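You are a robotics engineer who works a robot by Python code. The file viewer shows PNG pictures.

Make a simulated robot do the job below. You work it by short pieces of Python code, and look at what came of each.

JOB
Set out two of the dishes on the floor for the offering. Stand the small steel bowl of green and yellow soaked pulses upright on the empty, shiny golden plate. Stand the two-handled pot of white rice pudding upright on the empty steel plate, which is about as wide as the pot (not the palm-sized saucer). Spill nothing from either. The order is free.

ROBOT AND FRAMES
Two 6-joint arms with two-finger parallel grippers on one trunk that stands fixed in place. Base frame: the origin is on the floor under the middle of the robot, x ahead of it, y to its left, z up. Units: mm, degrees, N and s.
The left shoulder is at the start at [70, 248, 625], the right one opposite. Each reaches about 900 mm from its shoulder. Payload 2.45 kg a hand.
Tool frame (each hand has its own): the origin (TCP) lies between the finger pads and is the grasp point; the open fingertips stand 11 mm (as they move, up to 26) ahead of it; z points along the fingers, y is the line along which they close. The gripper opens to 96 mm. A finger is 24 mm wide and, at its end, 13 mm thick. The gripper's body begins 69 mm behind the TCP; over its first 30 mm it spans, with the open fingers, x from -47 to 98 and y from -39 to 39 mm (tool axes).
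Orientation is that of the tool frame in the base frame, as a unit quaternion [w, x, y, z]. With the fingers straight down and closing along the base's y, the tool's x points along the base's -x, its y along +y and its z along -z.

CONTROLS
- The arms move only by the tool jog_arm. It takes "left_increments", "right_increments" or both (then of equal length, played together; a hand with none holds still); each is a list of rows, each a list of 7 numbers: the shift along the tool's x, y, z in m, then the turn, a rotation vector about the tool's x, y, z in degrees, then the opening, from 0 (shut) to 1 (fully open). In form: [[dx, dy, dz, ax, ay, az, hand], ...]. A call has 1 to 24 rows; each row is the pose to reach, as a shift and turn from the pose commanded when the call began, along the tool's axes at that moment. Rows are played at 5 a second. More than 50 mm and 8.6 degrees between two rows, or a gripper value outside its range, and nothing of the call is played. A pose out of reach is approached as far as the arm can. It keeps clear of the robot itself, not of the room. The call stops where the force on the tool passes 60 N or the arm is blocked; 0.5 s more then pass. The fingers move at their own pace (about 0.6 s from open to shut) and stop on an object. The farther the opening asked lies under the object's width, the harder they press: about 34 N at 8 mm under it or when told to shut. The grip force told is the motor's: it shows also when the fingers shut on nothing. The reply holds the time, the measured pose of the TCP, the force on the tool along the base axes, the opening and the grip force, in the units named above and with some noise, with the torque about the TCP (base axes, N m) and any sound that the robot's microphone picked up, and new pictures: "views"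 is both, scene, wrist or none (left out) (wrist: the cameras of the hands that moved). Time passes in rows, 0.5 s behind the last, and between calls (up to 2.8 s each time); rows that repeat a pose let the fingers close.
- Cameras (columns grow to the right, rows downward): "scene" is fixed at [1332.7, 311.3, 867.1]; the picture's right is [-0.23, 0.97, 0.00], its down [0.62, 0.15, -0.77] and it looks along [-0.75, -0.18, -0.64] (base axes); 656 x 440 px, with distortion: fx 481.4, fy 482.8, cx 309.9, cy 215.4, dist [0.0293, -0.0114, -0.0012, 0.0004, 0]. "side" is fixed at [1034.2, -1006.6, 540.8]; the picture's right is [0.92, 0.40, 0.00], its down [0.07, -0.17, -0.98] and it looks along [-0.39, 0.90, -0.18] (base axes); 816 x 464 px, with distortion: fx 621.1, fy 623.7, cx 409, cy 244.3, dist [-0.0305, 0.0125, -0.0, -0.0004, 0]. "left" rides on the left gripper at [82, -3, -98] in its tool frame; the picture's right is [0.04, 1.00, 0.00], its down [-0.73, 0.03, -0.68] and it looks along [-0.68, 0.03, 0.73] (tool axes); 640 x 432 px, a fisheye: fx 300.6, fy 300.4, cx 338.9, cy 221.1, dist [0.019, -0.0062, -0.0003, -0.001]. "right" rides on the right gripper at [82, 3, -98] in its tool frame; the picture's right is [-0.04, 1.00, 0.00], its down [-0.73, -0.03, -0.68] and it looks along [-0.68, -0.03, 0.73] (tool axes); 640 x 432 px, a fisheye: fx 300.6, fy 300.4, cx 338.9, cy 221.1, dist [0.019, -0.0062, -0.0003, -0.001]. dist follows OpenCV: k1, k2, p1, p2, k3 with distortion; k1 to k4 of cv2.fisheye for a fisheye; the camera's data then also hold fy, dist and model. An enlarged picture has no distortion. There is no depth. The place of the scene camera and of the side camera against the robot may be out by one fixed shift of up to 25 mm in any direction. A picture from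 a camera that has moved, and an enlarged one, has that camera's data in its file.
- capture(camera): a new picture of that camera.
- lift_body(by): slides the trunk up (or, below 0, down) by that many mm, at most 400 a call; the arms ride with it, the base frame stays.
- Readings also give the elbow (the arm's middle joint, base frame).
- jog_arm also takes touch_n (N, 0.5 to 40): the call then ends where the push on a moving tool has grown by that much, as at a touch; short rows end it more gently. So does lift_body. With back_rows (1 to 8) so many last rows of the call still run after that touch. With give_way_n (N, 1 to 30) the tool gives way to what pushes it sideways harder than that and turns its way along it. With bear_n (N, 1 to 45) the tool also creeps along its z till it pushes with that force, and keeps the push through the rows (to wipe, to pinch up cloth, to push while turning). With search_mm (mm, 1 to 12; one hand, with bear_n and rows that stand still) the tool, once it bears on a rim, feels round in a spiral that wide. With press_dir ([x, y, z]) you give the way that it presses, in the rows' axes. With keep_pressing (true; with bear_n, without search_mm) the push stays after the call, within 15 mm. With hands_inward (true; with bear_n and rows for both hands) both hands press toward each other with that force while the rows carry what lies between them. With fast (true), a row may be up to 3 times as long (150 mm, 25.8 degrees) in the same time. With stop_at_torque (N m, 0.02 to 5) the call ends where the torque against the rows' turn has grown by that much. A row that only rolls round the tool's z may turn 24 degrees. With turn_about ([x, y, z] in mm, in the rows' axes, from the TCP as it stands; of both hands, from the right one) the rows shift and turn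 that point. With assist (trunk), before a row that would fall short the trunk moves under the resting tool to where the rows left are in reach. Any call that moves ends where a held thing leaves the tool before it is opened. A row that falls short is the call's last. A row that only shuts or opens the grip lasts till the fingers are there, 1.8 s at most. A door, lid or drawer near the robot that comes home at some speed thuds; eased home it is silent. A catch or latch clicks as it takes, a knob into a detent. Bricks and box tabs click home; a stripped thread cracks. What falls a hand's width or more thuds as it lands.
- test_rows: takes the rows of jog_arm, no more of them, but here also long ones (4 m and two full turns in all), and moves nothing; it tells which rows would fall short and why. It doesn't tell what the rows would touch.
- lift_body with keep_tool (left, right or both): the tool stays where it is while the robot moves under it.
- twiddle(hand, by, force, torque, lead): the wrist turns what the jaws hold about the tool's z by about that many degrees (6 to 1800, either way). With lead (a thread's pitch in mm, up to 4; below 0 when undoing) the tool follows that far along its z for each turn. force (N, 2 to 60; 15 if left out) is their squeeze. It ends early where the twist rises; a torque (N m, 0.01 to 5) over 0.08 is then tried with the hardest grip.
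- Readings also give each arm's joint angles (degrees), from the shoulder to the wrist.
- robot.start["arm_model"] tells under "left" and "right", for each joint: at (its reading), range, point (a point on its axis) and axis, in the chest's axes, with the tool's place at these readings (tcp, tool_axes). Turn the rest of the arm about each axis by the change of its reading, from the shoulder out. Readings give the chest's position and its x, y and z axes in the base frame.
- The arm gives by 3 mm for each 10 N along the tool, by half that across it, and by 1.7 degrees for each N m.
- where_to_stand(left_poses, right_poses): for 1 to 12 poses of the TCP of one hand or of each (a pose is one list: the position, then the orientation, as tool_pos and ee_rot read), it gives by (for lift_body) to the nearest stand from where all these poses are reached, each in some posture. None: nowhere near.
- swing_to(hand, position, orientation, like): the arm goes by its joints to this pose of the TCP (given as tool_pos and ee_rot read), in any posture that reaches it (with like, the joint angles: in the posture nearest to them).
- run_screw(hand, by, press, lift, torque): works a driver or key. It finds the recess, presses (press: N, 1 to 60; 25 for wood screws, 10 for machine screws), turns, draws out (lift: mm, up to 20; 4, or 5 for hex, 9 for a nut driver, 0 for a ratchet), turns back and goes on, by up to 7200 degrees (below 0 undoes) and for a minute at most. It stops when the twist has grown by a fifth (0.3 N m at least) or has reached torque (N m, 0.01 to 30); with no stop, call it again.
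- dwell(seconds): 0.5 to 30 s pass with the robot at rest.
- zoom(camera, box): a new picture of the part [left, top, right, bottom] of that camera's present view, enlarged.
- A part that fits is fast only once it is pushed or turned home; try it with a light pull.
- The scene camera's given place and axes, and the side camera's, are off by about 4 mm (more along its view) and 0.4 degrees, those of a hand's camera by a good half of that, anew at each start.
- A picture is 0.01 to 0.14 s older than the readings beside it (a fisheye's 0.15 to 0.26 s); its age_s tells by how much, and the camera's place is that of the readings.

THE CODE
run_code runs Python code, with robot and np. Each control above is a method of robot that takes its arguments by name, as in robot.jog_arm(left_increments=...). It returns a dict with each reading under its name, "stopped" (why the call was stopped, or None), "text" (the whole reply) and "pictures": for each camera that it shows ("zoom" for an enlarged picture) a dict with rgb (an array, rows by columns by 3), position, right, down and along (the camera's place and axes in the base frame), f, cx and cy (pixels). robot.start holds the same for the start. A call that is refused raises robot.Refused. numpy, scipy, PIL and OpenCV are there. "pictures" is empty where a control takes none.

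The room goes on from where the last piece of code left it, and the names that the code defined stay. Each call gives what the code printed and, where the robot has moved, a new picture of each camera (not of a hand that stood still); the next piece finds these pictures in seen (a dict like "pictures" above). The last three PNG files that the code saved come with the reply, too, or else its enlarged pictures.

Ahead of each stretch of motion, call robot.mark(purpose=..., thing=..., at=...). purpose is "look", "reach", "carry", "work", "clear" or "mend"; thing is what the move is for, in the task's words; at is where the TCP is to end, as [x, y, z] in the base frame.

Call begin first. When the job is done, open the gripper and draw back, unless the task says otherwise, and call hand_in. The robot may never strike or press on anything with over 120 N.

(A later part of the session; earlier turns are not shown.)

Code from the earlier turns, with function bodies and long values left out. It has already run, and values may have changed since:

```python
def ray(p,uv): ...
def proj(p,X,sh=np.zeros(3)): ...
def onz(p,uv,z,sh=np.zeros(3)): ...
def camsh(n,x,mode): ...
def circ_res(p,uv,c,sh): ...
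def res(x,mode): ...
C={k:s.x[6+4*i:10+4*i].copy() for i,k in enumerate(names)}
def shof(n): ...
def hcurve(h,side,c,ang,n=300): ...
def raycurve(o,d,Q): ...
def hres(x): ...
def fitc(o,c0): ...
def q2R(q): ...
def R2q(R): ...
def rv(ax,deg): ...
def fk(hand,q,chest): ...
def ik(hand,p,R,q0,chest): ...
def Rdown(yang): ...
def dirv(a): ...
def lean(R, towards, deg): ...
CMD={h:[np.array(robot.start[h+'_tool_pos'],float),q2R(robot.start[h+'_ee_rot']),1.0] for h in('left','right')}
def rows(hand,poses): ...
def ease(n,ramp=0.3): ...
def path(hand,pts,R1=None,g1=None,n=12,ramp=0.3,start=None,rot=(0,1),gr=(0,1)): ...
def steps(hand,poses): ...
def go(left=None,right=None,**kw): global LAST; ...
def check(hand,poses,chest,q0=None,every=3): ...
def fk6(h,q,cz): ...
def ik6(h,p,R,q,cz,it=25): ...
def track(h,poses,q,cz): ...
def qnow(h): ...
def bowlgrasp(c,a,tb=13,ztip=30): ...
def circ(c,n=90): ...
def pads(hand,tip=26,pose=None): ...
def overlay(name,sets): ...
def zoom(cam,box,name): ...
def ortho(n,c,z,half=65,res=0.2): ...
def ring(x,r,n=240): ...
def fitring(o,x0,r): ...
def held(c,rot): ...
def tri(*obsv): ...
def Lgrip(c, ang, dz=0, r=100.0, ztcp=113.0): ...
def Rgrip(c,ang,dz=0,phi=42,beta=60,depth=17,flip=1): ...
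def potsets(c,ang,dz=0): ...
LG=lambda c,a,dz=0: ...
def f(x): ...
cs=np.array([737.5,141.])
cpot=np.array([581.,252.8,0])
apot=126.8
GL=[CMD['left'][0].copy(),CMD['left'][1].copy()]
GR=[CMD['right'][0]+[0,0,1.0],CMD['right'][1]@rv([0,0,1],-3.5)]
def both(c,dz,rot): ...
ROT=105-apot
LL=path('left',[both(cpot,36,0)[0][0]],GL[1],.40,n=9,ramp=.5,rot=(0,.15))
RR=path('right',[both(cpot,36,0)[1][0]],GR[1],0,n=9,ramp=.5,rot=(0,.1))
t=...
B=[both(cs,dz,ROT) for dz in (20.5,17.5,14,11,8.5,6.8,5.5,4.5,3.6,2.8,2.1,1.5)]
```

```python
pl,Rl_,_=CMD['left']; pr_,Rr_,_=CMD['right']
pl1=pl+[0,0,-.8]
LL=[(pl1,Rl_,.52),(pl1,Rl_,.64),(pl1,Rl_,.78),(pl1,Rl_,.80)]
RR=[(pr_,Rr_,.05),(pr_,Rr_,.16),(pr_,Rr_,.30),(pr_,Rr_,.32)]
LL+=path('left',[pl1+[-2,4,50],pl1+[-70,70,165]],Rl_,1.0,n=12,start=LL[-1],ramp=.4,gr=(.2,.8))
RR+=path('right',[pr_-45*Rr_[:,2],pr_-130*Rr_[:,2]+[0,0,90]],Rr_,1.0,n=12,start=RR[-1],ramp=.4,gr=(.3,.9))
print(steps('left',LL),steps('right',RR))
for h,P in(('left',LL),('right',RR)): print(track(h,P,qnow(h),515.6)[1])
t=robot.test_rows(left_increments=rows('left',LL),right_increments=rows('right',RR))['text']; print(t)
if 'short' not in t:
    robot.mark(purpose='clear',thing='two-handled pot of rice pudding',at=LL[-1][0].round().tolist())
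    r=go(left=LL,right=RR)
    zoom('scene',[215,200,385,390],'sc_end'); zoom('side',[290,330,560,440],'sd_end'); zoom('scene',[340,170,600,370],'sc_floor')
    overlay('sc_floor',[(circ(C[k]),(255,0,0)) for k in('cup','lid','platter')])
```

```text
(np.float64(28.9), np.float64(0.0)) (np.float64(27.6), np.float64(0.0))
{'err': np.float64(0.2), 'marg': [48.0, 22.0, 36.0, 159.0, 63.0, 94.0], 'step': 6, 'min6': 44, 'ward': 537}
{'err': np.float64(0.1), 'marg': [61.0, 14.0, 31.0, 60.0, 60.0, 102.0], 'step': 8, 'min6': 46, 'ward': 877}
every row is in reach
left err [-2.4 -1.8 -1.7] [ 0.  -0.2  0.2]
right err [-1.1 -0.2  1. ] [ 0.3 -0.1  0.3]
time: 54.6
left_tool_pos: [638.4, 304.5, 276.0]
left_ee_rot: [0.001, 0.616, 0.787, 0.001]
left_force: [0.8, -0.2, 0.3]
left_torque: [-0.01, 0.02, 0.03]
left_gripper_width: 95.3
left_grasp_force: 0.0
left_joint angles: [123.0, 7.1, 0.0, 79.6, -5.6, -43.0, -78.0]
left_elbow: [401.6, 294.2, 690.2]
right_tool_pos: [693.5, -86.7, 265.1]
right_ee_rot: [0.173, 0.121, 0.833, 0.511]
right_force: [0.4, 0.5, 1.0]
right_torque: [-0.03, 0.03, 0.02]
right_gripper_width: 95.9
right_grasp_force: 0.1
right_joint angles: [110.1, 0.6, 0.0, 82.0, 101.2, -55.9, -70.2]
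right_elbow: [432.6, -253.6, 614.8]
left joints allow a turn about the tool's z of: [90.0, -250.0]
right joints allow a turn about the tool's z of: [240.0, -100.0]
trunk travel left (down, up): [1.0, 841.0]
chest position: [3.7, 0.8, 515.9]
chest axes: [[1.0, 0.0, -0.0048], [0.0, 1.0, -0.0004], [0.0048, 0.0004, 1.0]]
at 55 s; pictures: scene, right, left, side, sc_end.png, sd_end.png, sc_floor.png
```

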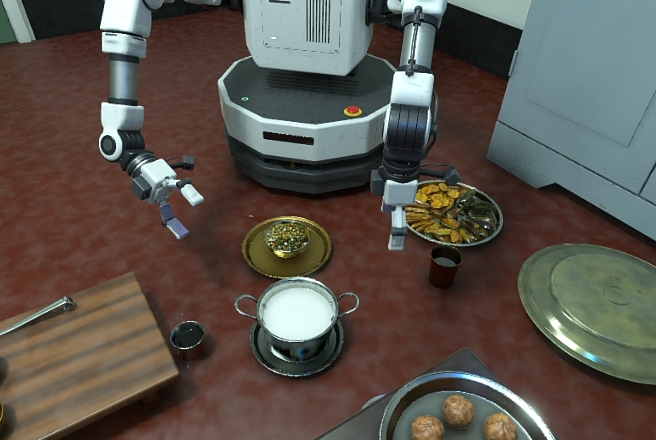

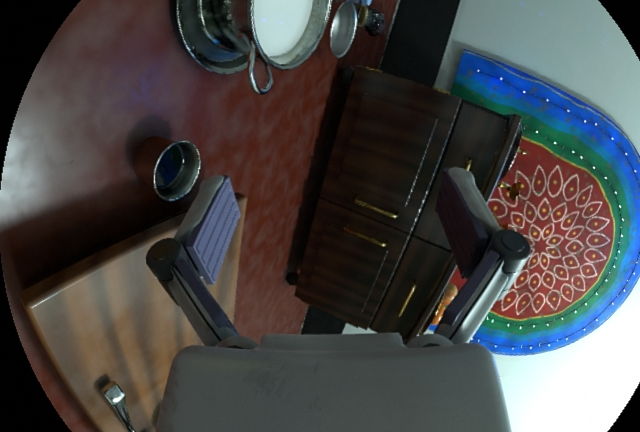

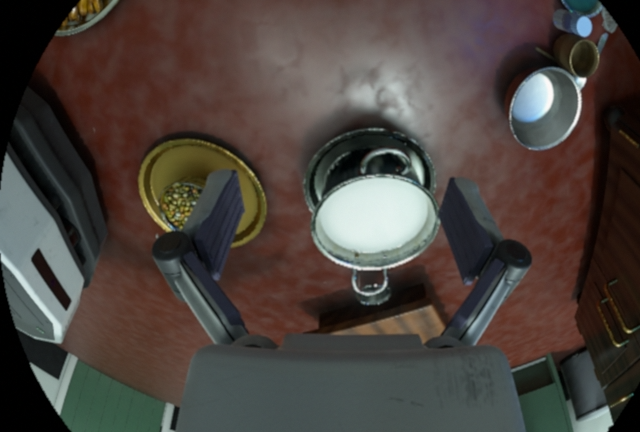

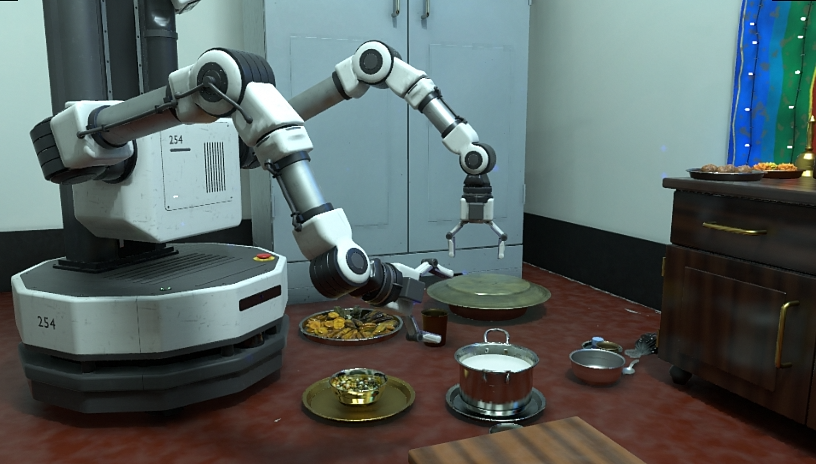

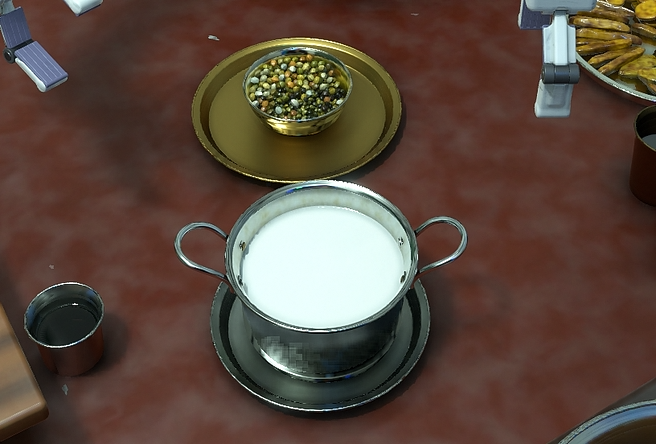

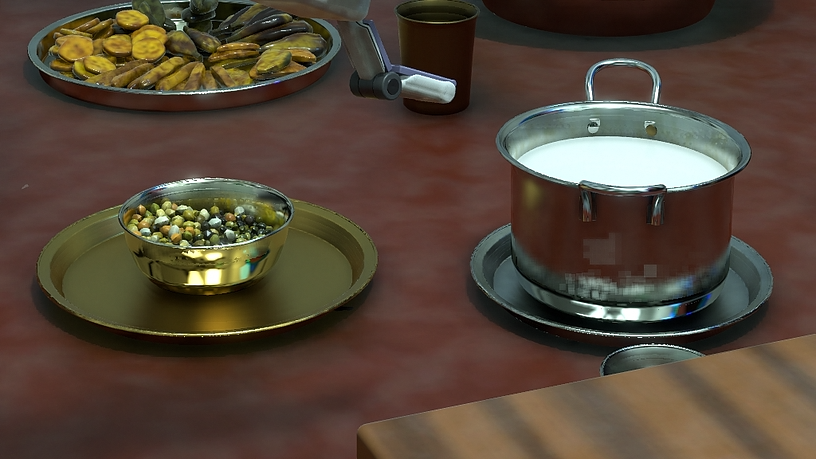

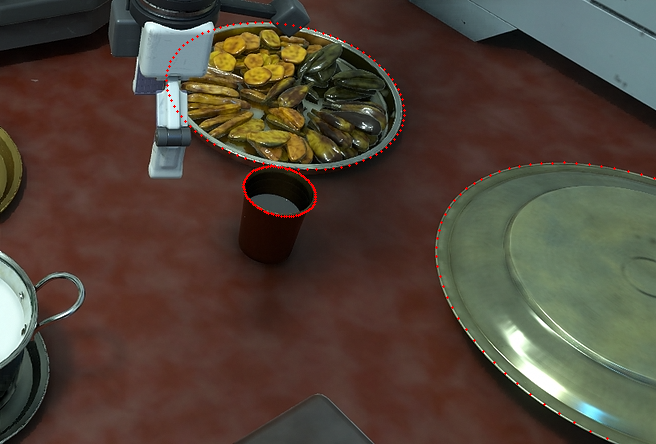

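Request:
hand_in()

```text
Handed in.
```

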